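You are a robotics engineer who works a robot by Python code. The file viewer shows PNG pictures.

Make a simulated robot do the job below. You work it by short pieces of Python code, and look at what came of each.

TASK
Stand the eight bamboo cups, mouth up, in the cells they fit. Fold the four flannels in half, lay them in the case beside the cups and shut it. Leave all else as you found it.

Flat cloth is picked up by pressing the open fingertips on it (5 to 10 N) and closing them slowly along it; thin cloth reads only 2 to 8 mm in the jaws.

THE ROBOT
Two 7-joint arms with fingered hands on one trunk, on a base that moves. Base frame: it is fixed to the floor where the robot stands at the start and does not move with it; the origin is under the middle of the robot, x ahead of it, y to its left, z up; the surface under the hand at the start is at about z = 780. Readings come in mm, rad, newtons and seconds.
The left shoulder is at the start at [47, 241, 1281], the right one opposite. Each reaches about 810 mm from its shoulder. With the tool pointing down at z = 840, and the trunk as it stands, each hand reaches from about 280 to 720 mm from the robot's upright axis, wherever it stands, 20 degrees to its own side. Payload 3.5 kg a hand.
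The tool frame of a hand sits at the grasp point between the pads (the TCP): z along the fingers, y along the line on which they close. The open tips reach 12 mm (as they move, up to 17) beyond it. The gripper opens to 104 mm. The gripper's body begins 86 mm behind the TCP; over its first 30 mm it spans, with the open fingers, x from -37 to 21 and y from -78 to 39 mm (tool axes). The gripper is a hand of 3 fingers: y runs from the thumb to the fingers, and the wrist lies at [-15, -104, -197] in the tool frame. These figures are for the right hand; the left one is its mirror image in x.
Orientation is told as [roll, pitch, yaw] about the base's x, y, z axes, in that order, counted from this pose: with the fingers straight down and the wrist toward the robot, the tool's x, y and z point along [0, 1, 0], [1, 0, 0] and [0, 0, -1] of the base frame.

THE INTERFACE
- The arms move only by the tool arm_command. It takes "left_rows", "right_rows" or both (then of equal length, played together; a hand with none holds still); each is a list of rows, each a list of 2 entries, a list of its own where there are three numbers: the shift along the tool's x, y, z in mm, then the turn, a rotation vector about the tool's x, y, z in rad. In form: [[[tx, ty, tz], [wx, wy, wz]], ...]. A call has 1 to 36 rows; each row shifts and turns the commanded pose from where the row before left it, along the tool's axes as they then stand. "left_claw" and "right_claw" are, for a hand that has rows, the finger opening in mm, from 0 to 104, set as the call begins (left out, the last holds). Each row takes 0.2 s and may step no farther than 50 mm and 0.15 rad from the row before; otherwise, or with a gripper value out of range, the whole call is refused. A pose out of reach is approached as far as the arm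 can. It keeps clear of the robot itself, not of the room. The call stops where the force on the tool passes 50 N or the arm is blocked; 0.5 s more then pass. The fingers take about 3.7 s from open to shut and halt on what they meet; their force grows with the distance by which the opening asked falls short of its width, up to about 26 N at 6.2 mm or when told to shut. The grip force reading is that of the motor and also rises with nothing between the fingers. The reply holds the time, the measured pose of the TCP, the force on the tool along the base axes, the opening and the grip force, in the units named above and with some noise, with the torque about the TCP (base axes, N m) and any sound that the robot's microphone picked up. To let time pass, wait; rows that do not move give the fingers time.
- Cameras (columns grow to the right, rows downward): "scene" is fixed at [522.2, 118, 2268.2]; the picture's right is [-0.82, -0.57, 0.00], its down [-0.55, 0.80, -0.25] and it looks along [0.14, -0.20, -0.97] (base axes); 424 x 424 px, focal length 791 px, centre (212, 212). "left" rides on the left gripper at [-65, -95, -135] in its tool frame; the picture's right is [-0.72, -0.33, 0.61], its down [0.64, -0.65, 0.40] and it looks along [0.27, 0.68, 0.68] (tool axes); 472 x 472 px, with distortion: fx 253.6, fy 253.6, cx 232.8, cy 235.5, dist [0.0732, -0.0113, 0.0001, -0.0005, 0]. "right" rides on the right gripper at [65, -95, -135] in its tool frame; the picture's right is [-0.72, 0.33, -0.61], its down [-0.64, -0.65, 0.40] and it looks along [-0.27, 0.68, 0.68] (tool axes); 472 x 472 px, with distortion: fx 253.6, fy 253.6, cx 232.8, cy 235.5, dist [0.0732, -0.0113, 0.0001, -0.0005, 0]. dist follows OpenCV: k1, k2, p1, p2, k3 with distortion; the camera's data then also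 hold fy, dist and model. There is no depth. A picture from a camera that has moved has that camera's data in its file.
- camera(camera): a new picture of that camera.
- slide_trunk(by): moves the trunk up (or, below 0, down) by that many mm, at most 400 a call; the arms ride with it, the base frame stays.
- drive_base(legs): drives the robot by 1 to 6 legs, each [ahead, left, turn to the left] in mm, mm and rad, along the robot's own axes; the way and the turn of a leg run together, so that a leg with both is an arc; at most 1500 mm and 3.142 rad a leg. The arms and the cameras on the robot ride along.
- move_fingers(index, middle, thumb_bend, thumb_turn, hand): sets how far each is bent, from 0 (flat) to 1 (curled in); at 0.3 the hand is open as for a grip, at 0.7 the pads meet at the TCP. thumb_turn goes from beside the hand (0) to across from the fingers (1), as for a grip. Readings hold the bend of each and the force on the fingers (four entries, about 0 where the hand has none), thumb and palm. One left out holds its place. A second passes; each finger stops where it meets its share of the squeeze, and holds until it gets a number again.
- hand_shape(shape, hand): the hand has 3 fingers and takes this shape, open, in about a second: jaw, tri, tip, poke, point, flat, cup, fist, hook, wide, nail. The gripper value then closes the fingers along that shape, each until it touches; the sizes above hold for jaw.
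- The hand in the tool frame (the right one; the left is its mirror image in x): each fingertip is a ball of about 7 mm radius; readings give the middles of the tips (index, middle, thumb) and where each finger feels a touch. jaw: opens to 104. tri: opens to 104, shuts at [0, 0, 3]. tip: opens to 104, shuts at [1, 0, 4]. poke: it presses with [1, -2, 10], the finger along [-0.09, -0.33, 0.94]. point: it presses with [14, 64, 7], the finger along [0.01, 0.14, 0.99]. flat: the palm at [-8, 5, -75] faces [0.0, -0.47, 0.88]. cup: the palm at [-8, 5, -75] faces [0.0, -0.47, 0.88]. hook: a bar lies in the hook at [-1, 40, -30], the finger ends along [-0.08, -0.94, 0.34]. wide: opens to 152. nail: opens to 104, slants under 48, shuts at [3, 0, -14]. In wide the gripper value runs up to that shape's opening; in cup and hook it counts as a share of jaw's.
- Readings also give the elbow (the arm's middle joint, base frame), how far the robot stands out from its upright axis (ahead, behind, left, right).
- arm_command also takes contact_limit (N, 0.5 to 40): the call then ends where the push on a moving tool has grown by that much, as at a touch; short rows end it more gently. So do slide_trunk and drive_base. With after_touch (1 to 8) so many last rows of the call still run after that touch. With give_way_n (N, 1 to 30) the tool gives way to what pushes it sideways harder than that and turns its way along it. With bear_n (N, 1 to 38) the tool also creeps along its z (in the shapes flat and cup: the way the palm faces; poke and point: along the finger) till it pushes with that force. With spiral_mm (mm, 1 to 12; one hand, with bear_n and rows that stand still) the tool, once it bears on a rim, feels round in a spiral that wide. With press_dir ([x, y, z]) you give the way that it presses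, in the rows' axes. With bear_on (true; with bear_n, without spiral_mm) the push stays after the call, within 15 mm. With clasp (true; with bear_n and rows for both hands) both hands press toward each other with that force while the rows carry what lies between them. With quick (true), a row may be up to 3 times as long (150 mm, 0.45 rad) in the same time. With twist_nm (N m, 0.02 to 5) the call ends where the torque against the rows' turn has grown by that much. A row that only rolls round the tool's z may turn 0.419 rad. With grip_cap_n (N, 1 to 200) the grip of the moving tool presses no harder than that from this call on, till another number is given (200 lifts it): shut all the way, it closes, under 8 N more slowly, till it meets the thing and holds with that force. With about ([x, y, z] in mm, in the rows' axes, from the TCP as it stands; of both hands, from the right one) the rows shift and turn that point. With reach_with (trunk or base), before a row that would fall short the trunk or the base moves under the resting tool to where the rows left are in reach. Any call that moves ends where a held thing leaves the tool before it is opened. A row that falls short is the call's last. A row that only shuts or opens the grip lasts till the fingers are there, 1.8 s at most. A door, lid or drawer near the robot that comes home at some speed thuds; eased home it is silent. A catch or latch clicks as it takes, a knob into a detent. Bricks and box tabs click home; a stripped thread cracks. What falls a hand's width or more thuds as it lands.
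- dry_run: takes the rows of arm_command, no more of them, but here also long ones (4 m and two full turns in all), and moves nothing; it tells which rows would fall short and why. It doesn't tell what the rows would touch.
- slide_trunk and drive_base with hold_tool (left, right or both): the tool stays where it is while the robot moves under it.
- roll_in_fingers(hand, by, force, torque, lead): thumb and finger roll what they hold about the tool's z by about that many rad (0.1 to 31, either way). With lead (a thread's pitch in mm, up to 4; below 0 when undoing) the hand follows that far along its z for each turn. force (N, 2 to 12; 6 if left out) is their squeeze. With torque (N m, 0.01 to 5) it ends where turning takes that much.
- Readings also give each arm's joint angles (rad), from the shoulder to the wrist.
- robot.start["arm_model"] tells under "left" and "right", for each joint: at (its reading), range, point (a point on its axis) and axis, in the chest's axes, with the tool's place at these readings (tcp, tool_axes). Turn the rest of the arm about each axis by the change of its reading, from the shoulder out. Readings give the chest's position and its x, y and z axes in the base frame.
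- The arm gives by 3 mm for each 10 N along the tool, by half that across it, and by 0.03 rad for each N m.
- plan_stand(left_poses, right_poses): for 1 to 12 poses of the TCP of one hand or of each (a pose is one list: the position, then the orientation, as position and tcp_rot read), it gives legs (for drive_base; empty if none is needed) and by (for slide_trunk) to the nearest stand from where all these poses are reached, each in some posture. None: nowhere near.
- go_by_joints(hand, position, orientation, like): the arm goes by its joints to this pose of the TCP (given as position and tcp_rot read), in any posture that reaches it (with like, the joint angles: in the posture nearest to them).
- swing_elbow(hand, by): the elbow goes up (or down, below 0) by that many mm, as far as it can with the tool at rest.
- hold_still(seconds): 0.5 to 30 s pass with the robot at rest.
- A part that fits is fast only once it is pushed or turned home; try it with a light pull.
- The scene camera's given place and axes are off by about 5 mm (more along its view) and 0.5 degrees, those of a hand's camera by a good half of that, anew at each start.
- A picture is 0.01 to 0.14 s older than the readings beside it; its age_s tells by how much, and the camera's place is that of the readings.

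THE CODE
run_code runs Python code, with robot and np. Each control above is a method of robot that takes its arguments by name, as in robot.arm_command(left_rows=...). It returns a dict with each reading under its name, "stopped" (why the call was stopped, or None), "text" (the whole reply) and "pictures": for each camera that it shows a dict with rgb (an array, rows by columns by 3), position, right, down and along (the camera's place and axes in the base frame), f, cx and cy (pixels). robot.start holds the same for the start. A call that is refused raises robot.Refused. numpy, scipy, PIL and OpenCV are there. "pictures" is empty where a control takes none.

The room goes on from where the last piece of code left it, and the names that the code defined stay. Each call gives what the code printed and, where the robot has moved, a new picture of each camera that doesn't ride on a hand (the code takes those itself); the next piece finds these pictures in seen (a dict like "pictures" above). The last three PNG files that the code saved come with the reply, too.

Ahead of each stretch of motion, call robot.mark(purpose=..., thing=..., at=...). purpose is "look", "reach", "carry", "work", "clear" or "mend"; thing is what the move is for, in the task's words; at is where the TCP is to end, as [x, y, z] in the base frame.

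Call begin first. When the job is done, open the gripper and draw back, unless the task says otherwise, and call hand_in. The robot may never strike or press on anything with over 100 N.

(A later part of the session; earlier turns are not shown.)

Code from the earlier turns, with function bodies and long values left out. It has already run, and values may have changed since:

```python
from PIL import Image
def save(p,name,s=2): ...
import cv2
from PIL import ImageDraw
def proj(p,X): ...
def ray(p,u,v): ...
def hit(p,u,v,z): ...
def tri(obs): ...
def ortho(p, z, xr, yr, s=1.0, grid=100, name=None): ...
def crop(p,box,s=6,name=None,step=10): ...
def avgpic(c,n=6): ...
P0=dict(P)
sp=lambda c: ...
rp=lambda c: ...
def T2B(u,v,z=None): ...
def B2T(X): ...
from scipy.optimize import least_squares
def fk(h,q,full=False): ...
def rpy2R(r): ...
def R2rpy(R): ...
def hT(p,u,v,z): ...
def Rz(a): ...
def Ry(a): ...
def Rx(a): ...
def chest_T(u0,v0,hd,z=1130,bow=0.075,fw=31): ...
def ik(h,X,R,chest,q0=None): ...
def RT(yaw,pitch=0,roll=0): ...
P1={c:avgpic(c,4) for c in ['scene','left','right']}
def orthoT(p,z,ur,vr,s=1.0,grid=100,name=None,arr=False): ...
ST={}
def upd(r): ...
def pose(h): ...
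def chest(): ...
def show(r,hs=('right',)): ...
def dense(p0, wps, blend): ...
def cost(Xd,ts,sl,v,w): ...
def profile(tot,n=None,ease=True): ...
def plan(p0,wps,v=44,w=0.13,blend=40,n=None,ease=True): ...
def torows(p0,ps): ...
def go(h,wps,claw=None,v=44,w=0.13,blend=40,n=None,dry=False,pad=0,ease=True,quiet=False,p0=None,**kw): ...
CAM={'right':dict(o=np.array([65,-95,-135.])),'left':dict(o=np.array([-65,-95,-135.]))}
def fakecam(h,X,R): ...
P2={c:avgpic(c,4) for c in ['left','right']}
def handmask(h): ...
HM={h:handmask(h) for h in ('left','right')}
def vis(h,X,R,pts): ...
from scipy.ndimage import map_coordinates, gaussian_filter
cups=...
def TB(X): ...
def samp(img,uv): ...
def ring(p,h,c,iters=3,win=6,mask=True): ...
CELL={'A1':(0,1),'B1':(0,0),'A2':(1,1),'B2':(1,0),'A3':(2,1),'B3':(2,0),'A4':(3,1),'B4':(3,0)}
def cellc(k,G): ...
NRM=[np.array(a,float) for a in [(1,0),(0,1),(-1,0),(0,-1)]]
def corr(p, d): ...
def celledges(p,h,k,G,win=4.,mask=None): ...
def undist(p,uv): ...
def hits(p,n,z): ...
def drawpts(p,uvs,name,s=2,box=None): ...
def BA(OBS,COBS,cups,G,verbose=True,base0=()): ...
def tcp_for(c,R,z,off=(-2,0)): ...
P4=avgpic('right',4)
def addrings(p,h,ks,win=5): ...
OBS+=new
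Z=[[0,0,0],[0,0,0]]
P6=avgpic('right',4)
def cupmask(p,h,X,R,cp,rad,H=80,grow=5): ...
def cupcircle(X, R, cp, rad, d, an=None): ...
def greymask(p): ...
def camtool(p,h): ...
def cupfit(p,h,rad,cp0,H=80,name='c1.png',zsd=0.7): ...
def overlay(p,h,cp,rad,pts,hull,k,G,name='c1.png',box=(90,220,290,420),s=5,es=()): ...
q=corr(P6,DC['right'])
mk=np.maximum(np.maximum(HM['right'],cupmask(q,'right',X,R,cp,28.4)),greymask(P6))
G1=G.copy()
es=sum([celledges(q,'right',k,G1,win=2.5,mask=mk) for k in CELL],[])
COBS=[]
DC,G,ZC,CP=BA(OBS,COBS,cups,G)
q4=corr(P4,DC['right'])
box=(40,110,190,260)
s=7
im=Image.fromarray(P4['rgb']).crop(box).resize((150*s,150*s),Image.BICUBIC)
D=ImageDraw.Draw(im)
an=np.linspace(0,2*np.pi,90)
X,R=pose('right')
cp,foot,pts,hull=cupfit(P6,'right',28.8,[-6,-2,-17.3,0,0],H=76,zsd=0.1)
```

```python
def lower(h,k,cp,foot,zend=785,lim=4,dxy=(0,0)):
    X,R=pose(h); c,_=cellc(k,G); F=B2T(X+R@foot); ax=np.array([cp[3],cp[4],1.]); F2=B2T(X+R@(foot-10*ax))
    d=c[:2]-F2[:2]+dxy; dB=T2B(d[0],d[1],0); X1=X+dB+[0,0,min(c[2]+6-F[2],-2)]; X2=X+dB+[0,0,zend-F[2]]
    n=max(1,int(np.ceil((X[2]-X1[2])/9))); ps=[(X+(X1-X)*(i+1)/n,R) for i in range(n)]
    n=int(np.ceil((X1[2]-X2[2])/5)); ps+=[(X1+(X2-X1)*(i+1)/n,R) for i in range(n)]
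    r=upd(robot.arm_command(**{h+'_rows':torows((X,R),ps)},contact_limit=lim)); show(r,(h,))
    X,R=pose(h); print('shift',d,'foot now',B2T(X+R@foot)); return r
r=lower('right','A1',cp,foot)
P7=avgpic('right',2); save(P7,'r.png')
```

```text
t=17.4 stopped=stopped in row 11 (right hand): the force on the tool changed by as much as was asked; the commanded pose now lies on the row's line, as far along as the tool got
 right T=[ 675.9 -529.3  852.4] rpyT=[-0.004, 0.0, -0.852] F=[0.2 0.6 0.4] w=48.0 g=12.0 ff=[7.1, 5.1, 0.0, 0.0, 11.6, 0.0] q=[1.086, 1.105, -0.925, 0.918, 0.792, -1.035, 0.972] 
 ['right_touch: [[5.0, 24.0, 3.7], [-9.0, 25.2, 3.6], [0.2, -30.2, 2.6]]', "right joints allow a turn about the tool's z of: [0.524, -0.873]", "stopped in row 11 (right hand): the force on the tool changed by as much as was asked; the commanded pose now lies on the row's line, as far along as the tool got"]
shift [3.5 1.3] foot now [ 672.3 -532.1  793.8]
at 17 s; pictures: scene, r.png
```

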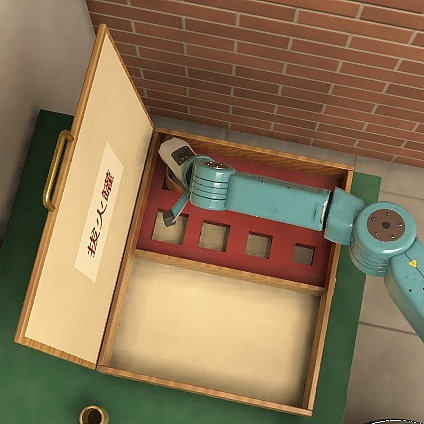

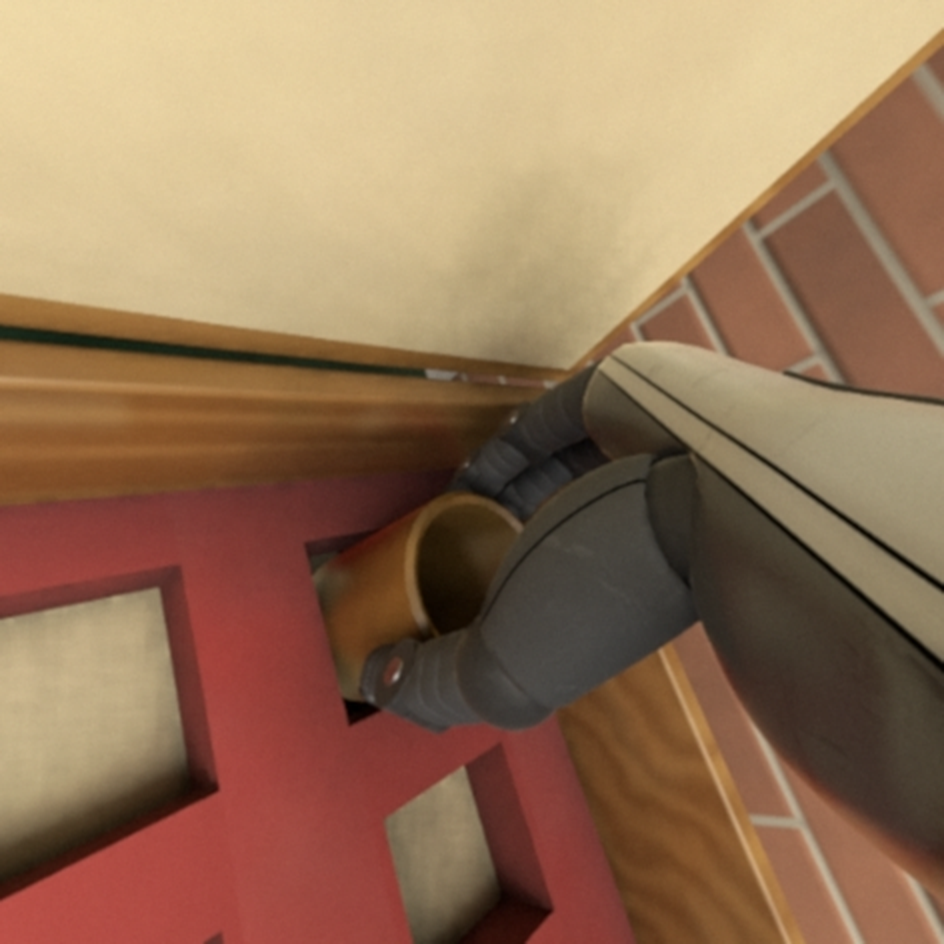

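```python
def release(h,w,thing):
    X,R=pose(h); robot.mark(purpose='clear',thing=thing,at=list(X+[0,0,60]))
    r=upd(robot.arm_command(**{h+'_rows':[Z],h+'_claw':w})); return r
def reach_cup(k,yaw,claw,thing,zc=935):
    X0,R0_=pose('right'); R=RT(yaw); X=tcp_for(cups[k],R,843,(-3.5,-2))
    wp=[(np.r_[X0[:2],zc+5],R0_),(np.r_[X[:2],zc-10],R),(X,R)]
    robot.mark(purpose='reach',thing=thing,at=list(X))
    r=go('right',wp,claw=claw,v=44,blend=[40,35])
    p=avgpic('right',3); X,R=pose('right')
    o=ring(corr(p,DC['right']),'right',cups[k],win=5)
    if o is not None: print('cup in tool',R.T@(T2B(o[0][0],o[0][1],ZC)-X),o[0],len(o[1]))
    return p
release('right',63,'large bamboo cup'); print(ST['right_gripper_width'],ST['right_finger forces'])
p=reach_cup('L2',0.25,72,'large bamboo cup'); save(p,'r.png'); P8=p
```

```text
63.3 [0.0, 0.0, 0.0, 0.0, 0.1, 0.0]
t=23.2 stopped=None
 right T=[488.8 135.8 844. ] rpyT=[0.0, 0.0, 0.248] F=[0.1 0.2 0.5] w=72.7 g=0.2 ff=[0.0, 0.0, 0.0, 0.0, 0.0, 0.1] q=[1.155, 0.243, -1.382, 1.81, 0.4, -1.609, 1.365] 
 ["right joints allow a turn about the tool's z of: [1.92, -2.793]"]
cup in tool [ -4.3  -2.1 -16.5] [487.8 131.1  27.1] 20
at 23 s; pictures: scene, r.png
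```

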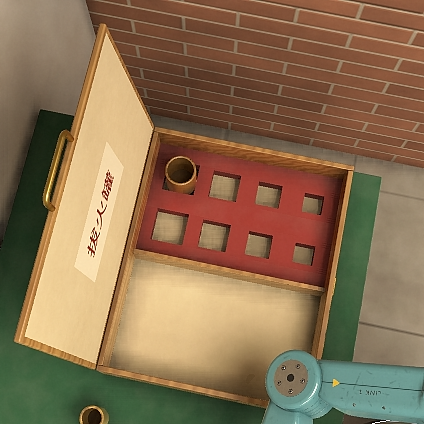

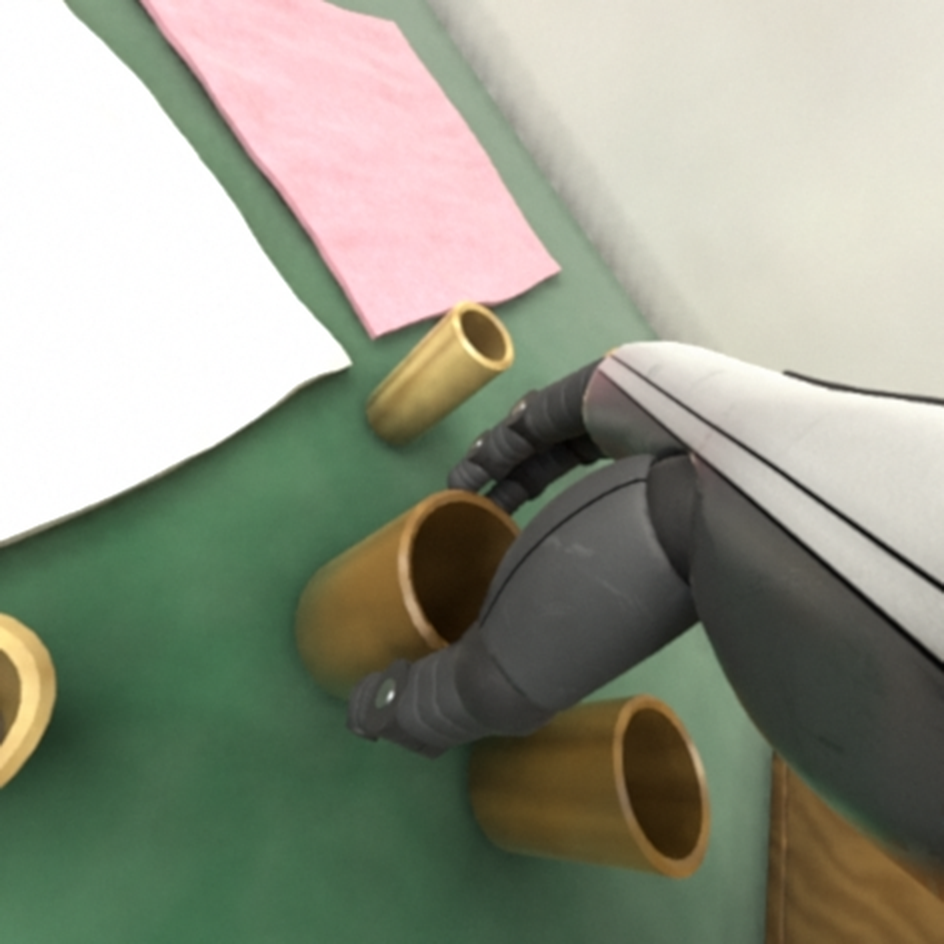

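```python
q0=corr(P0['right'],DC['right'])
print('divider foot right side',hT(q0,117,211,820),hT(q0,56,380,820),'top',[hT(q0,117,204,z) for z in (840,850,860)])
def carry_cup(k,cell,yaw,thing,zc=975):
    X0,R0_=pose('right'); robot.mark(purpose='reach',thing=thing,at=list(X0))
    r=upd(robot.arm_command(right_rows=[Z],right_claw=0,grip_cap_n=12)); print('grip',ST['right_gripper_width'],ST['right_grip_force'],ST['right_finger forces'],ST['right_fingertips'])
    if not(abs(ST['right_gripper_width']-(2*cups[k][3]-8))<7 and ST['right_grip_force']>6): print('odd grip'); return None
    X0,R0_=pose('right'); Rp=RT(yaw); c,_=cellc(cell,G); Xp=tcp_for(c,Rp,897,(-4,-1))
    wp=[(np.r_[X0[:2],zc],R0_),(np.r_[Xp[:2],zc],Rp),(Xp,Rp)]
    robot.mark(purpose='carry',thing=thing,at=list(Xp-[0,0,45]))
    r=go('right',wp,blend=[35,35],v=42)
    p=avgpic('right',4); return p
def measure(p,k,cell,zr=-17,add=True):
    global DC,G,ZC,CP
    rad=cups[k][3]; X,R=pose('right')
    cp,foot,pts,hull=cupfit(p,'right',rad,[-5,-2,zr,0,0],H=75.5,zsd=0.1)
    q=corr(p,DC['right']); mk=np.maximum(np.maximum(HM['right'],cupmask(q,'right',X,R,cp,rad)),greymask(p))
    for kk in PLACED:
        c,sz=cellc(kk,G); mk=np.maximum(mk,cupmask(q,'right',T2B(c[0],c[1],871),RT(0),[0,0,0,0,0],sz/2,H=52,grow=3))
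    es=sum([celledges(q,'right',kk,G,win=2.5,mask=mk) for kk in CELL],[])
    # local offset of the cells as this picture sees them
    if len(es)>5:
        Xh,t=hits(q,undist(q,[e[2] for e in es]),G[2]); N=np.array([NRM[e[1]] for e in es]); cen=np.array([cellc(e[0],G)[0][:2] for e in es]); sz=np.array([cellc(e[0],G)[1] for e in es])
        dd=((Xh[:,:2]-cen)*N).sum(1)-sz/2; s=least_squares(lambda a:np.r_[(dd-N@a)/.4,a/1.5],[0,0],loss='soft_l1'); off=s.x
        if add: COBS.append(('right',p,es))
    else: off=np.zeros(2)
    overlay(p,'right',cp,rad,pts,hull,cell,G,box=(40,210,310,472),s=4,es=es)
    print('edges',len(es),'cell offset',off,'foot T',B2T(X+R@foot),'cell',cellc(cell,G))
    return cp,foot,off
PLACED=['A1']
p=carry_cup('L2','B1',-0.75,'large bamboo cup'); cp,foot,off=measure(p,'L2','B1',zr=-16.5)
```

```text
divider foot right side [ 722.1 -379.5  820. ] [ 369.5 -376.6  820. ] top [array([ 727.6, -372.1,  840. ]), array([ 720.7, -370.8,  850. ]), array([ 713.9, -369.6,  860. ])]
grip 50.3 11.9 [6.7, 3.9, 0.0, 0.0, 10.3, 0.0] [[6.8, 30.4, 3.6], [-11.2, 32.0, 4.2], [-0.1, -35.0, 2.7]]
t=29.2 stopped=None
 right T=[ 673.2 -431.   895.6] rpyT=[0.003, 0.0, -0.756] F=[-0.5  0.2 -0.9] w=49.3 g=11.9 ff=[8.0, 4.1, 0.1, 0.0, 11.9, 0.1] q=[1.169, 1.185, -1.044, 1.346, 0.784, -1.243, 1.185] 
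 ['right_touch: [[5.7, 25.6, 4.6], [-9.0, 26.8, 4.7], [-2.0, -29.6, 2.2]]', "right joints allow a turn about the tool's z of: [1.047, -1.571]"]
cup rim [ -4.9  -1.9 -16.5] slope [-0.006, 0.001] foot in tool [-5.3 -1.8 59. ] n 20 45 med 0.34
edges 40 cell offset [-0.1  0.1] foot T [ 668.3 -433.5  836.6] cell (array([ 671.4, -432.4,  820.4]), np.float64(61.45696643443285))
at 29 s; pictures: scene, c1.png
```

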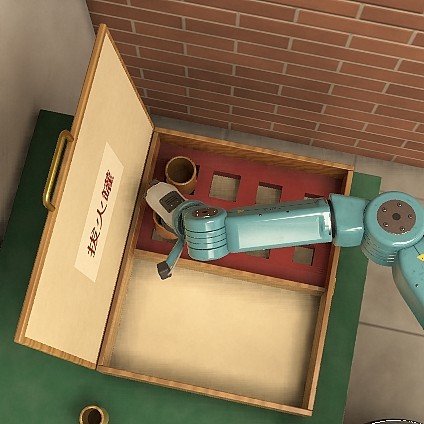

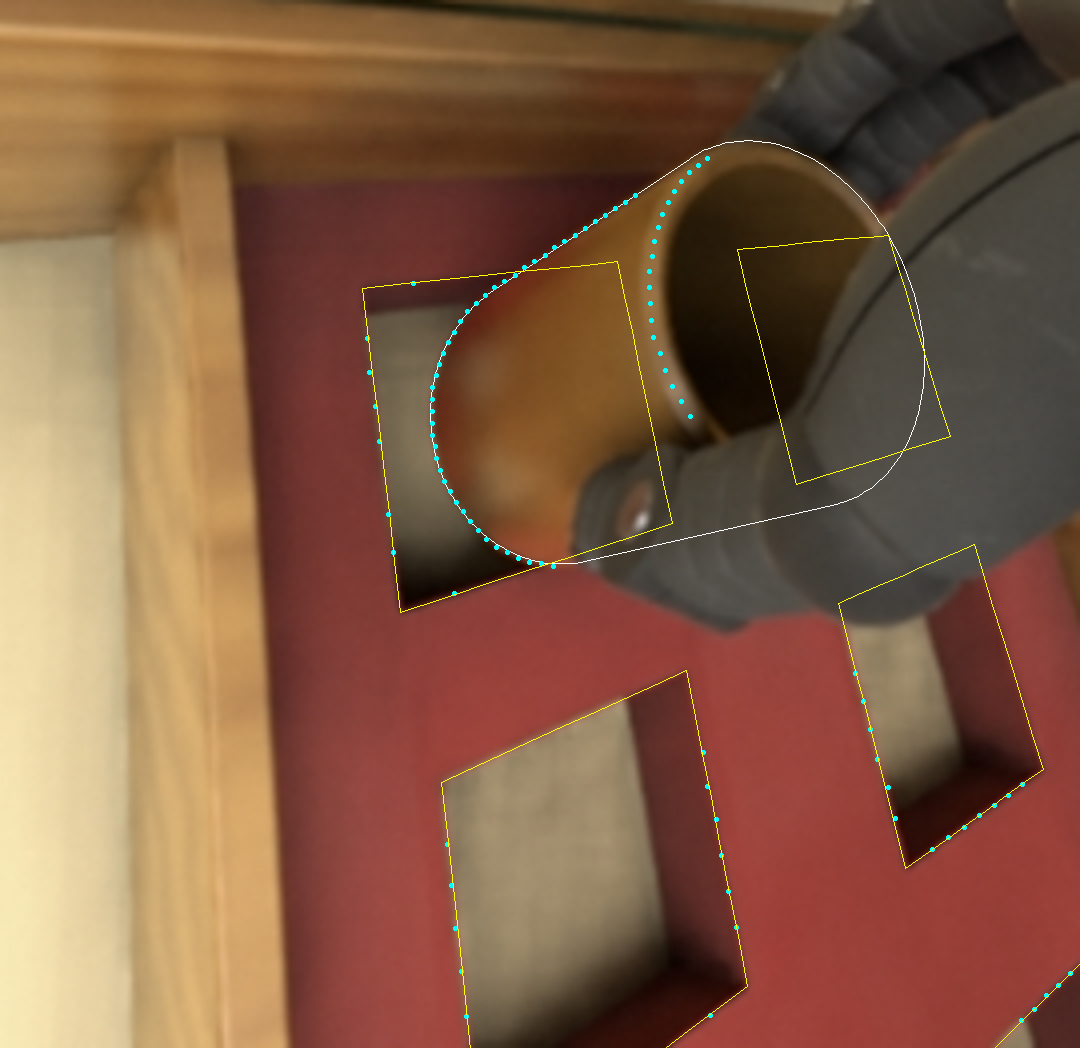

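```python
def place(k,cell,cp,foot,off,thing):
    r=lower('right',cell,cp,foot,dxy=off); X,R=pose('right'); fz=(X+R@foot)[2]
    if fz>799 or r['stopped'] is None: print('NOT SEATED',fz); return False
    release('right',round(2*cups[k][3]+5),thing); PLACED.append(cell); print('released',ST['right_gripper_width'],ST['right_finger forces']); return True
new=addrings(P8,'right',['T1']); 
if place('L2','B1',cp,foot,off,'large bamboo cup'):
    p=reach_cup('M1',0.15,64,'medium bamboo cup'); save(p,'r.png'); P9=p
```

```text
T1 [574.6 194.7  15.2] 42 0.45
t=32.0 stopped=stopped in row 11 (right hand): the force on the tool changed by as much as was asked; the commanded pose now lies on the row's line, as far along as the tool got
 right T=[ 676.4 -430.1  853.7] rpyT=[0.003, 0.0, -0.756] F=[-0.2  0.6  0.1] w=48.3 g=12.4 ff=[6.2, 4.2, 0.1, 0.1, 10.0, 0.0] q=[1.101, 1.136, -1.052, 1.274, 0.745, -1.154, 1.216] 
 ['right_touch: [[5.3, 24.1, 4.3], [-9.8, 26.7, 4.2], [-1.7, -30.5, 2.1]]', "right joints allow a turn about the tool's z of: [1.047, -1.396]", "stopped in row 11 (right hand): the force on the tool changed by as much as was asked; the commanded pose now lies on the row's line, as far along as the tool got"]
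shift [3.  1.2] foot now [ 671.5 -432.6  794.7]
released 62.7 [0.0, 0.0, 0.0, 0.0, 0.1, 0.0]
t=37.0 stopped=None
 right T=[495.6  41.1 843.2] rpyT=[0.003, 0.004, 0.15] F=[-0.5  0.4  0.6] w=63.8 g=0.1 ff=[0.0, 0.1, 0.1, 0.1, 0.0, 0.1] q=[1.134, 0.529, -1.372, 2.047, 0.426, -1.616, 1.436] 
 ["right joints allow a turn about the tool's z of: [1.571, -4.014]"]
cup in tool [ -3.3  -0.3 -17.3] [495.9  37.8  22.9] 21
at 37 s; pictures: scene, r.png
```

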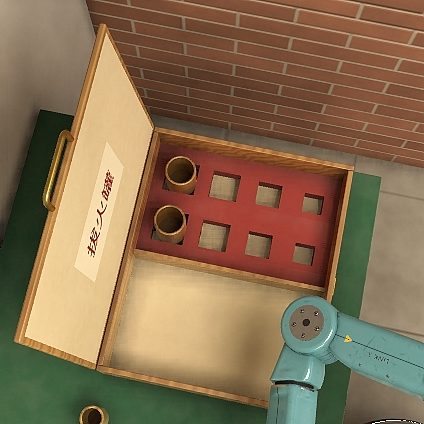

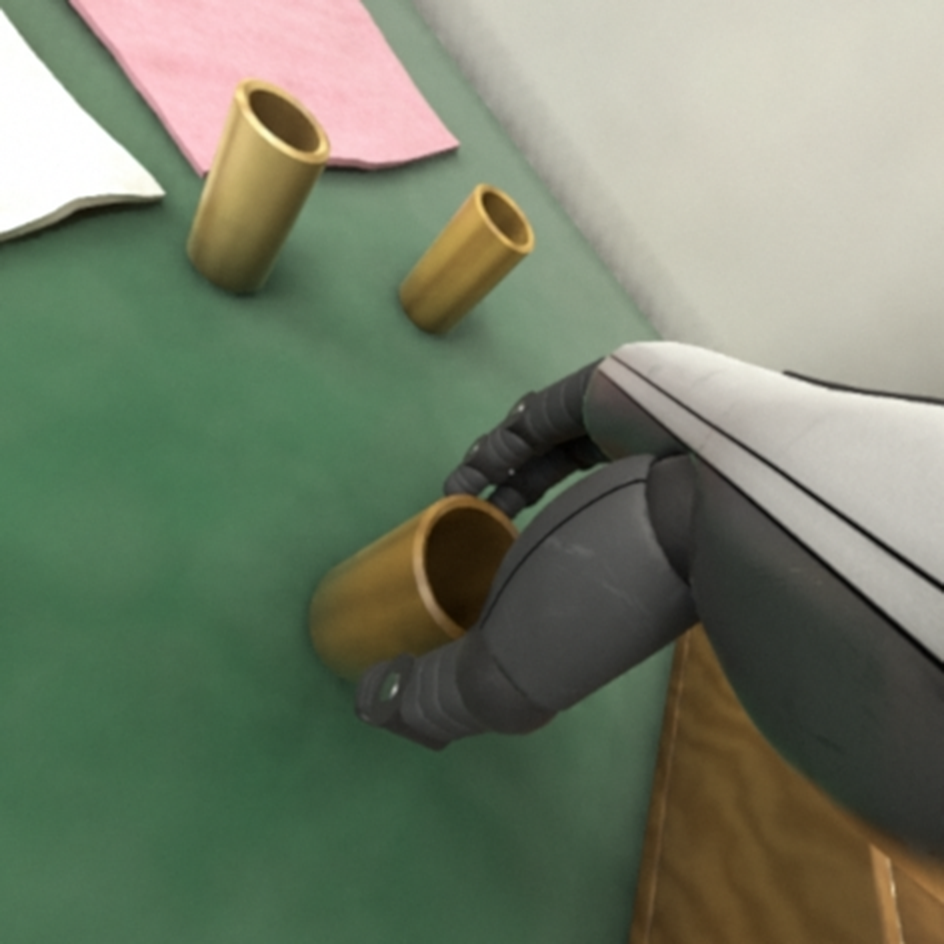

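```python
p=carry_cup('M1','A2',-0.7,'medium bamboo cup'); cp,foot,off=measure(p,'M1','A2',zr=-17.3)
print(ST['chest position'])
for yaw in (-0.3,0,0.3,0.6):
    for z in (843,925,975):
        q_,e=ik('right',tcp_for(cups['M2'],RT(yaw),z),RT(yaw),chest(),ST['right_joint angles']); print(yaw,z,np.round(q_,2).tolist(),round(e,1))
```

```text
grip 40.5 11.8 [7.1, 4.9, 0.0, 0.0, 11.5, 0.1] [[6.2, 24.9, 3.8], [-10.5, 26.5, 4.0], [-0.3, -30.0, 2.7]]
t=43.2 stopped=None
 right T=[ 590.4 -529.7  897.3] rpyT=[0.003, -0.009, -0.695] F=[-0.5  0.4 -0.5] w=40.0 g=12.3 ff=[7.0, 5.1, 0.0, 0.0, 11.8, 0.0] q=[0.958, 1.564, -1.052, 1.492, 0.997, -0.93, 1.091] 
 ['right_touch: [[5.1, 20.9, 3.6], [-9.9, 22.4, 3.1], [-1.0, -25.5, 2.7]]', "right joints allow a turn about the tool's z of: [1.571, -1.396]"]
cup rim [ -4.4  -2.  -17.3] slope [-0.013, 0.021] foot in tool [-5.4 -0.5 58.2] n 21 41 med 0.32
edges 40 cell offset [0.1 0.1] foot T [ 587.1 -533.8  839.1] cell (array([ 585.4, -532.4,  820.4]), np.float64(53.64845229793773))
[47.7, 64.0, 1173.4]
-0.3 843 [1.52, 0.5, -2.04, 2.46, 0.71, -1.96, 2.55] 20.8
-0.3 925 [1.78, 0.46, -1.84, 2.46, 1.19, -1.96, 2.52] 43.5
-0.3 975 [1.93, 0.49, -1.71, 2.46, 1.41, -1.96, 2.46] 46.3
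0 843 [1.1, 0.69, -1.64, 2.46, 0.36, -1.96, 1.85] 37.5
0 925 [1.58, 0.6, -1.63, 2.46, 1.01, -1.96, 2.01] 60.6
0 975 [1.75, 0.62, -1.51, 2.46, 1.28, -1.96, 1.99] 62.2
0.3 843 [0.09, 0.3, -0.45, 2.46, -0.02, -1.8, 0.44] 46.8
0.3 925 [1.05, 0.72, -1.01, 2.46, 0.85, -1.96, 1.26] 69.2
0.3 975 [1.36, 0.74, -1.06, 2.46, 1.17, -1.96, 1.39] 69.8
0.6 843 [-0.03, 0.03, -0.05, 2.46, 0.28, -1.76, -0.23] 41.6
0.6 925 [0.55, 0.56, -0.37, 2.46, 0.84, -1.96, 0.53] 64.6
0.6 975 [0.91, 0.71, -0.53, 2.46, 1.15, -1.96, 0.8] 65.8
at 43 s; pictures: scene, c1.png
```

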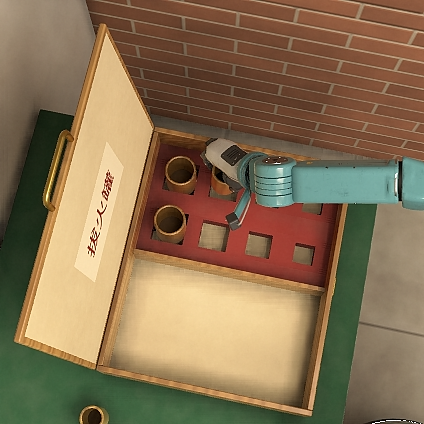

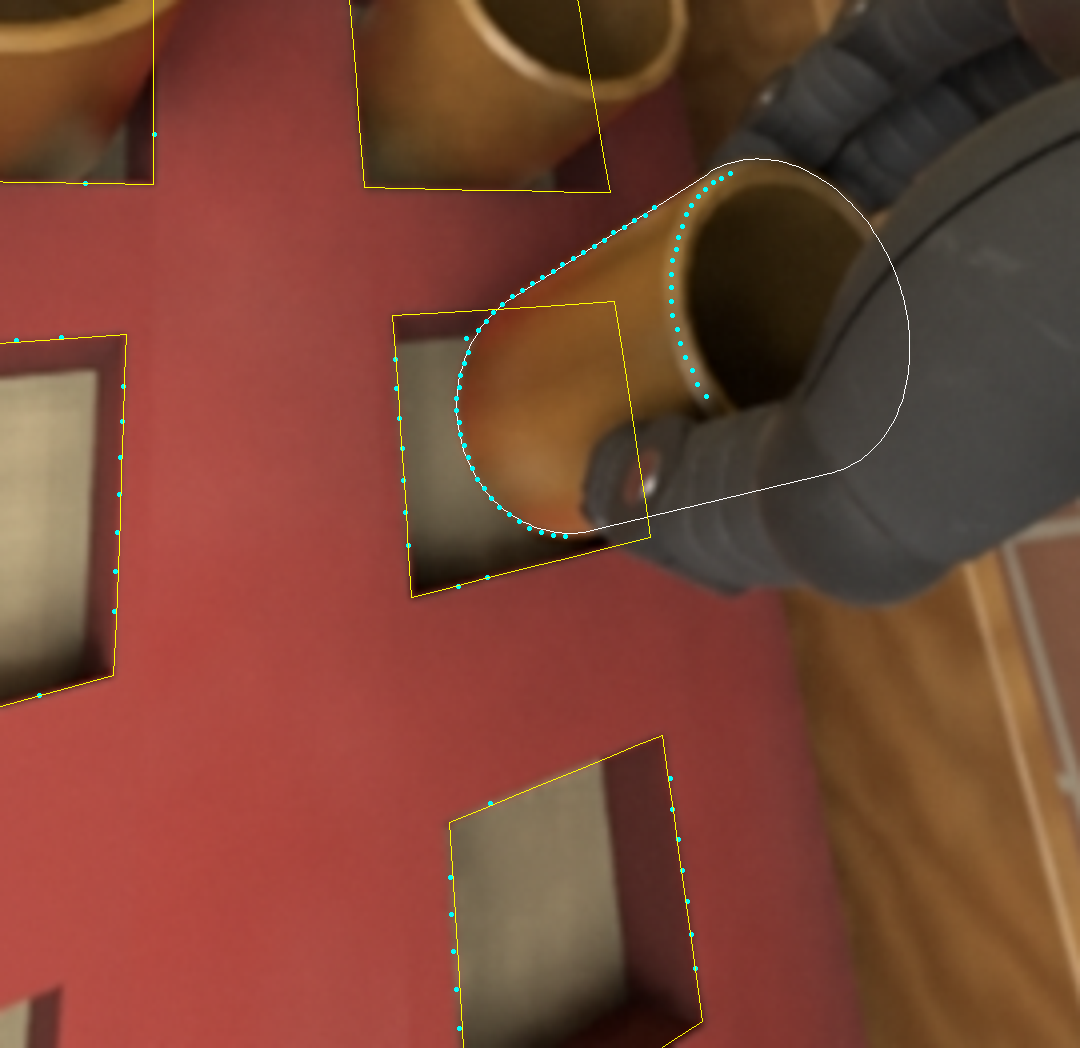

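```python
ok=place('M1','A2',cp,foot,off,'medium bamboo cup')
for yaw in (-0.6,-0.9,-1.2):
    for z in (843,925,960):
        q_,e=ik('right',tcp_for(cups['M2'],RT(yaw),z),RT(yaw),chest(),ST['right_joint angles']); print(yaw,z,np.round(q_,2).tolist(),round(e,1))
for yaw in (-0.6,-0.9):
    X0,R0_=pose('right'); R=RT(yaw); X=tcp_for(cups['M2'],R,843,(-3.5,-2))
    go('right',[(np.r_[X0[:2],940],R0_),(np.r_[X[:2],925],R),(X,R)],blend=[40,35],dry=True)
for cell in ('B2','A3','B3','A4','B4'):
  for yaw in (-0.7,):
    for z in (852,960):
        q_,e=ik('right',tcp_for(cellc(cell,G)[0],RT(yaw),z),RT(yaw),chest(),ST['right_joint angles']); print(cell,yaw,z,np.round(q_,2).tolist(),round(e,1))
```

```text
t=46.0 stopped=stopped in row 11 (right hand): the force on the tool changed by as much as was asked; the commanded pose now lies on the row's line, as far along as the tool got
 right T=[ 589.  -528.   853.4] rpyT=[0.004, -0.009, -0.696] F=[0.2 0.3 0.7] w=39.3 g=12.1 ff=[6.8, 5.3, 0.0, 0.0, 12.0, 0.1] q=[0.892, 1.517, -1.096, 1.45, 0.93, -0.836, 1.175] 
 ['right_touch: [[5.5, 20.1, 3.8], [-10.3, 21.6, 3.8], [0.1, -25.3, 3.2]]', "right joints allow a turn about the tool's z of: [1.571, -0.349]", "stopped in row 11 (right hand): the force on the tool changed by as much as was asked; the commanded pose now lies on the row's line, as far along as the tool got"]
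shift [-1.5  1.3] foot now [ 585.7 -532.   795.2]
released 55.4 [0.1, 0.0, 0.0, 0.0, 0.0, 0.0]
-0.6 843 [1.6, 0.44, -2.08, 2.46, 0.92, -1.96, 2.92] 1.9
-0.6 925 [1.85, 0.4, -1.9, 2.46, 1.33, -1.96, 2.88] 23.3
-0.6 960 [1.95, 0.41, -1.82, 2.46, 1.48, -1.96, 2.84] 26.4
-0.9 843 [1.54, 0.52, -1.92, 2.36, 1.07, -1.96, 2.95] 21.3
-0.9 925 [1.81, 0.52, -1.83, 2.45, 1.4, -1.96, 2.95] 24.6
-0.9 960 [1.93, 0.52, -1.78, 2.46, 1.55, -1.96, 2.95] 22.4
-1.2 843 [1.46, 0.59, -1.77, 2.22, 1.19, -1.96, 2.95] 47.4
-1.2 925 [1.78, 0.57, -1.77, 2.28, 1.54, -1.96, 2.95] 52.1
-1.2 960 [2.8, -0.2, -2.49, 2.38, 2.18, -0.91, 2.95] 0.0
17 rows: right hand would fall short: row 10, 11, 12, 13, 14 (row 10: joint 4 at its end (1 is at the shoulder); short by 28.0 mm and 0.0 rad; another posture of the arm reaches the last pose; with reach_with the robot looks for a place from which the rows are in reach)
right fingertips at the last pose, as now bent (base frame): [[399.0, 72.0, 842.0], [396.0, 54.0, 842.0], [329.0, 80.0, 843.0]]
16 rows: right hand would fall short: row 10, 11, 12, 13 (row 10: joint 4, 6 at its end (1 is at the shoulder); short by 29.0 mm and 0.017 rad; the last pose is in reach with the trunk moved by 50.0 mm; with reach_with the robot looks for a place from which the rows are in reach)
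right fingertips at the last pose, as now bent (base frame): [[398.0, 61.0, 842.0], [390.0, 45.0, 842.0], [333.0, 90.0, 843.0]]
B2 -0.7 852 [0.91, 1.45, -1.08, 1.72, 0.76, -1.09, 1.44] 0.0
B2 -0.7 960 [1.07, 1.53, -0.94, 1.81, 0.93, -1.32, 1.26] 0.0
A3 -0.7 852 [0.85, 1.79, -1.3, 1.77, 0.83, -0.69, 1.45] 0.0
A3 -0.7 960 [0.96, 1.95, -1.11, 1.85, 1.14, -0.89, 1.15] 0.0
B3 -0.7 852 [0.85, 1.71, -1.22, 2.05, 0.67, -1.01, 1.7] 0.0
B3 -0.7 960 [0.98, 1.86, -1.01, 2.14, 0.98, -1.17, 1.45] 0.0
A4 -0.7 852 [1.02, 2.02, -1.61, 2.0, 0.62, -0.61, 1.63] 0.0
A4 -0.7 960 [1.01, 2.23, -1.31, 2.09, 1.1, -0.72, 1.22] 0.0
B4 -0.7 852 [0.94, 1.94, -1.5, 2.3, 0.47, -0.94, 1.9] 0.0
B4 -0.7 960 [1.04, 2.16, -1.21, 2.4, 0.93, -1.02, 1.55] 0.0
at 48 s; pictures: scene
```

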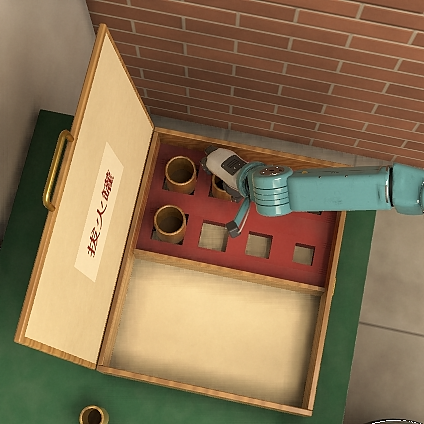

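```python
def handpts(h,w=60):
    a=w/2+22; P_=[(x,y,z) for x in (-22,16) for y,z in ((w/2+14,10),(a+6,-40),(min(a+12,74),-70),(-w/2-14,10),(-a-6,-40),(-70,-86))]
    P_+=[(x,y,z) for x in (-45,30) for y,z in ((39,-86),(39,-116),(-78,-116),(-10,-170),(-60,-235),(-145,-190),(-120,-240))]+[(65+a,-95+b,-135+c) for a in (-22,22) for b in (-22,22) for c in (-22,22)]
    P_=np.array(P_,float)
    if h=='left': P_[:,0]*=-1
    return P_
def lidclear(h,ps,w=60):
    m=1e9
    for X,R in ps:
        Q=B2T(X+handpts(h,w)@R.T); du=np.clip(731+(Q[:,2]-880)*.14-Q[:,0],0,None); dv=np.clip(Q[:,1]+140,0,None); m=min(m,np.hypot(du,dv).min())
    return m
def reach_cup(k,yaw,claw,thing,zc=935,via=(),dry=False):
    X0,R0_=pose('right'); R=RT(yaw); X=tcp_for(cups[k],R,843,(-3.5,-2))
    wp=[(np.r_[X0[:2],zc+5],R0_)]+[(T2B(u,v,zc),RT(y)) for u,v,y in via]+[(np.r_[X[:2],zc-10],R),(X,R)]
    bl=[40]+[90]*len(via)+[35]
    print('lid clearance',lidclear('right',plan((X0,R0_),wp,v=10,blend=bl),claw))
    d=robot.dry_run(right_rows=torows((X0,R0_),plan((X0,R0_),wp,blend=bl)))
    if dry or 'every row' not in d['text']: print(d['text']); return None
    robot.mark(purpose='reach',thing=thing,at=list(X))
    r=go('right',wp,claw=claw,v=44,blend=bl)
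    p=avgpic('right',3); X,R=pose('right')
    o=ring(corr(p,DC['right']),'right',cups[k],win=5)
    if o is not None: print('cup in tool',R.T@(T2B(o[0][0],o[0][1],ZC)-X),o[0],len(o[1]))
    return p
def carry_cup(k,cell,yaw,thing,zc=972,via=()):
    X0,R0_=pose('right'); Rp=RT(yaw); c,_=cellc(cell,G); Xp=tcp_for(c,Rp,897,(-4.5,-1))
    mkwp=lambda X0,R0_:[(np.r_[X0[:2],zc],R0_)]+[(T2B(u,v,zc),RT(y)) for u,v,y in via]+[(np.r_[Xp[:2],zc],Rp),(Xp,Rp)]
    bl=[35]+[90]*len(via)+[35]
    print('lid clearance',lidclear('right',plan((X0,R0_),mkwp(X0,R0_),v=10,blend=bl),2*cups[k][3]-8))
    d=robot.dry_run(right_rows=torows((X0,R0_),plan((X0,R0_),mkwp(X0,R0_),v=42,blend=bl)))
    if 'every row' not in d['text']: print(d['text']); return None
    robot.mark(purpose='reach',thing=thing,at=list(X0))
    r=upd(robot.arm_command(right_rows=[Z],right_claw=0,grip_cap_n=12)); print('grip',ST['right_gripper_width'],ST['right_grip_force'],ST['right_finger forces'],ST['right_fingertips'])
    if not(abs(ST['right_gripper_width']-(2*cups[k][3]-8))<7 and ST['right_grip_force']>6): print('odd grip'); return None
    robot.mark(purpose='carry',thing=thing,at=list(Xp-[0,0,45]))
    r=go('right',mkwp(*pose('right')),blend=bl,v=42)
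    return avgpic('right',4)
cups['S1'][:2]=[725.5,-62]; cups['S2'][:2]=[673,129]; cups['T1'][:2]=[574.3,194.5]
reach_cup('S1',0.15,56,'small bamboo cup',via=[(615,-100,0)],dry=True)
p=reach_cup('S1',0.15,56,'small bamboo cup',via=[(615,-100,0)]); save(p,'r.png')
```

```text
lid clearance 31.502154467375917
every row is in reach
right fingertips at the last pose, as now bent (base frame): [[719.0, 251.0, 839.0], [729.0, 236.0, 839.0], [662.0, 209.0, 841.0]]
lid clearance 31.502154467375917
t=51.4 stopped=None
 right T=[727.1 -58.1 843.1] rpyT=[0.004, 0.007, 0.147] F=[-0.4 -0.2  0. ] w=56.6 g=0.0 ff=[0.0, 0.0, 0.0, 0.0, 0.1, 0.0] q=[1.239, 0.506, -1.115, 1.155, 0.709, -1.061, 0.714] 
 ["right joints allow a turn about the tool's z of: [1.047, -0.873]"]
cup in tool [ -3.7  -2.7 -17.4] [725.1 -62.3  18.6] 23
at 51 s; pictures: scene, r.png
```

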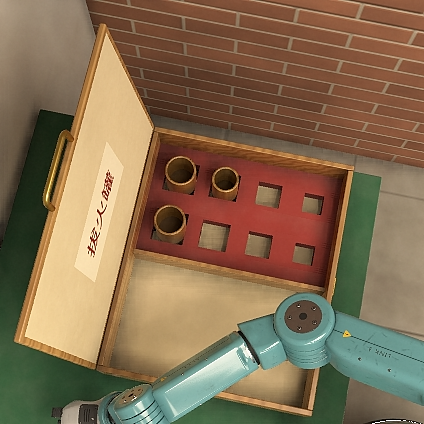

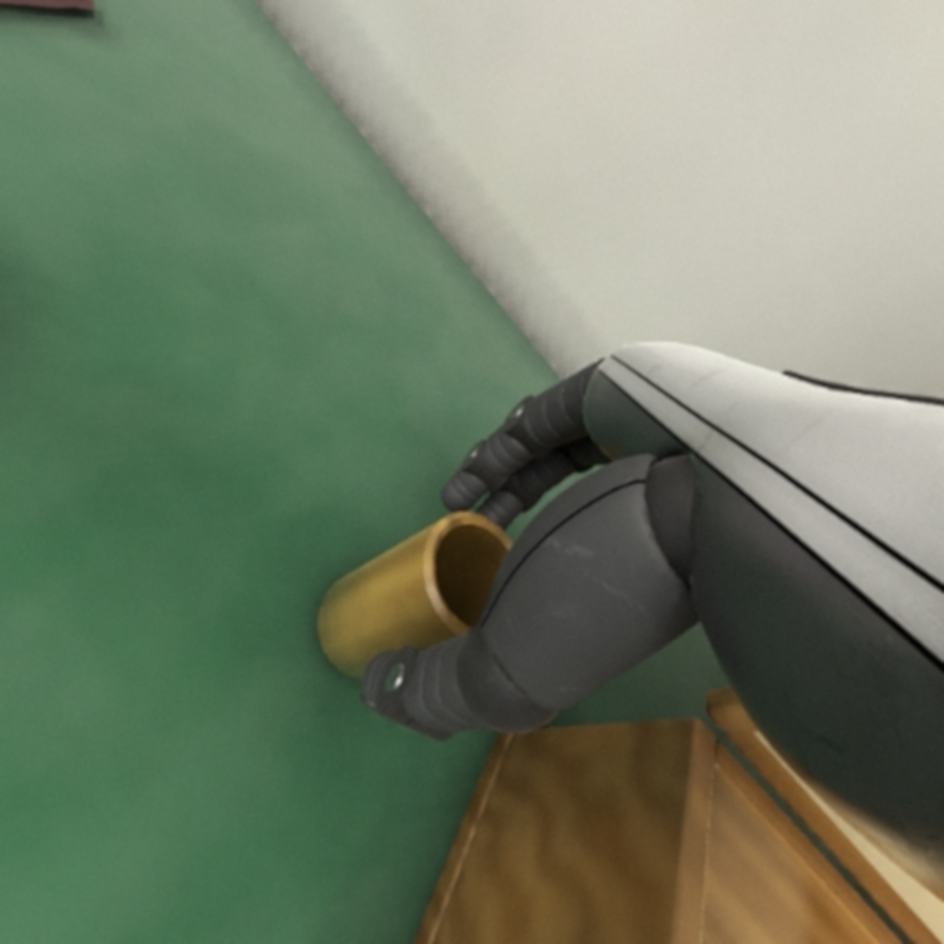

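```python
p=carry_cup('S1','A3',-0.65,'small bamboo cup',via=[(630,-110,0)]); cp,foot,off=measure(p,'S1','A3',zr=-17.4)
```

```text
lid clearance 29.381265820114052
grip 34.6 12.0 [5.3, 4.7, 0.0, 0.1, 9.1, 0.0] [[5.0, 19.7, 3.1], [-12.6, 25.0, 4.2], [-0.2, -23.8, 3.1]]
t=55.5 stopped=stopped in row 10 (right hand): the held thing left the tool; the commanded pose is now the measured one
 right T=[ 582.9 -262.6  972. ] rpyT=[0.004, 0.0, -0.239] F=[-0.5  0.7  0.1] w=13.0 g=0.0 ff=[0.0, 0.0, 0.0, 0.0, 0.0, 0.0] q=[1.131, 1.312, -0.899, 2.068, 0.904, -1.44, 1.14] 
 ["right joints allow a turn about the tool's z of: [2.094, -3.665]", 'heard: thud', 'stopped in row 10 (right hand): the held thing left the tool; the commanded pose is now the measured one']
Traceback (most recent call last):
  File "code29", line 2, in <module>
    p=carry_cup('S1','A3',-0.65,'small bamboo cup',via=[(630,-110,0)]); cp,foot,off=measure(p,'S1','A3',zr=-17.4)
                                                                                    ~~~~~~~^^^^^^^^^^^^^^^^^^^^^^
  File "code24", line 16, in measure
    cp,foot,pts,hull=cupfit(p,'right',rad,[-5,-2,zr,0,0],H=75.5,zsd=0.1)
                     ~~~~~~^^^^^^^^^^^^^^^^^^^^^^^^^^^^^^^^^^^^^^^^^^^^^
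  File "code19", line 42, in cupfit
    sp_=np.array(sp_); rn=undist(q,rp)@np.array([q['right'],q['down'],q['along']])@R; oc=R.T@(q['position']-X)
                          ~~~~~~^^^^^^
  File "code14", line 32, in undist
    if 'dist' in p: xy=cv2.undistortPointsIter(xy[:,None],np.eye(3),np.array(p['dist'],float),None,None,(3,100,1e-10))[:,0]
                       ~~~~~~~~~~~~~~~~~~~~~~~^^^^^^^^^^^^^^^^^^^^^^^^^^^^^^^^^^^^^^^^^^^^^^^^^^^^^^^^^^^^^^^^^^^^^^^^
cv2.error: OpenCV(4.12.0) /io/opencv/modules/calib3d/src/undistort.dispatch.cpp:347: error: (-215:Assertion failed) CV_IS_MAT(_src) && CV_IS_MAT(_dst) && (_src->rows == 1 || _src->cols == 1) && (_dst->rows == 1 || _dst->cols == 1) && _src->cols + _src->rows - 1 == _dst->rows + _dst->cols - 1 && (CV_MAT_TYPE(_src->type) == CV_32FC2 || CV_MAT_TYPE(_src->type) == CV_64FC2) && (CV_MAT_TYPE(_dst->type) == CV_32FC2 || CV_MAT_TYPE(_dst->type) == CV_64FC2) in function 'cvUndistortPointsInternal'
at 56 s; pictures: scene
```

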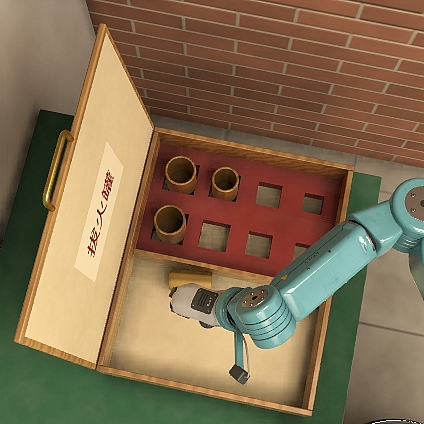

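```python
PA={c:avgpic(c,4) for c in ['scene','right']}
save(PA['right'],'r.png'); crop(PA['scene'],(130,230,270,350),7,'c1.png')
orthoT(corr(PA['right'],DC['right']),815,(480,760),(-440,-140),3,grid=50,name='o1.png')
```

```text
at 56 s; pictures: r.png, c1.png, o1.png
```

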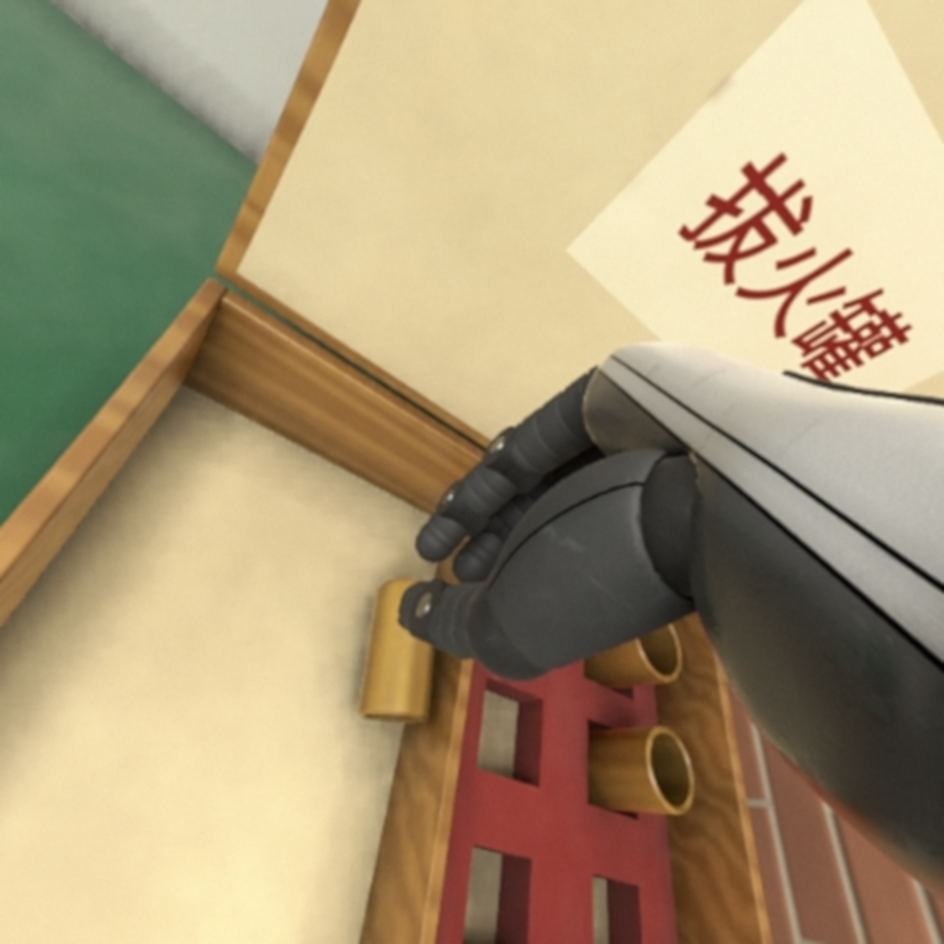

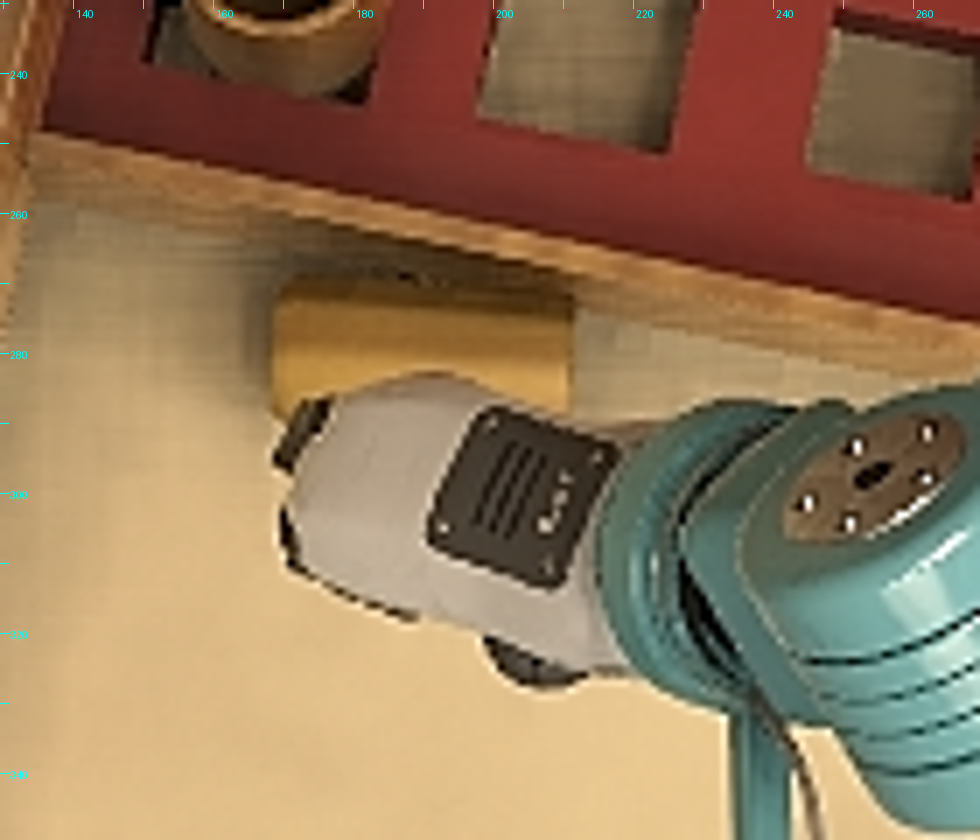

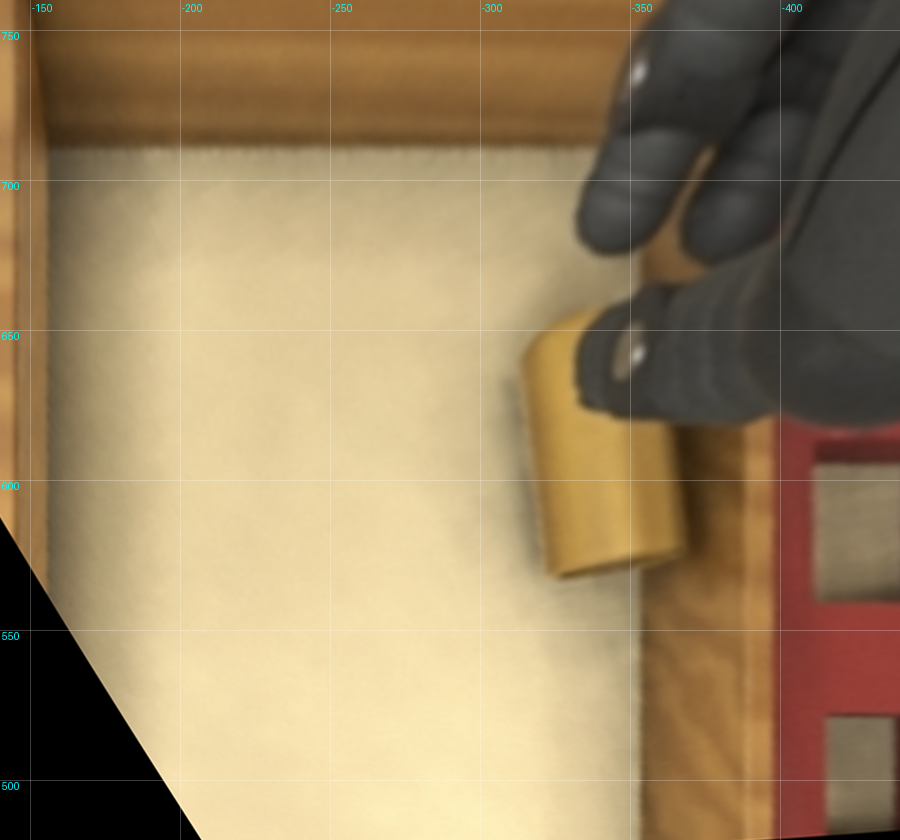

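```python
PA['right']=avgpic('right',12); PA['scene']=avgpic('scene',12)
crop(PA['right'],(165,280,245,370),11,'c1.png',step=5)
im=Image.fromarray(PA['scene']['rgb']).crop((160,260,220,300)).resize((60*16,40*16),Image.BICUBIC); im.save('c2.png')
qa=corr(PA['right'],DC['right']); print('cam',B2T(qa['position']))
print('divider foot left',hT(qa,190,420,794),hT(qa,180,460,794))
for z in (845,850,855): print(z,hT(qa,216,440,z),hT(qa,222,440,z))
print('left wall foot',hT(qa,60,240,794),hT(qa,10,305,794),'rear',hT(qa,140,220,794))
```

```text
cam [ 508.5 -181.9 1108. ]
divider foot left [ 515.7 -366.3  794. ] [ 483.3 -364.2  794. ]
845 [ 504.  -369.4  845. ] [ 504.8 -376.5  845. ]
850 [ 504.1 -365.8  850. ] [ 504.9 -372.8  850. ]
855 [ 504.2 -362.3  855. ] [ 504.9 -369.1  855. ]
left wall foot [ 649.2 -157.7  794. ] [ 574.2 -156.3  794. ] rear [ 721.3 -221.8  794. ]
at 56 s; pictures: c1.png, c2.png
```

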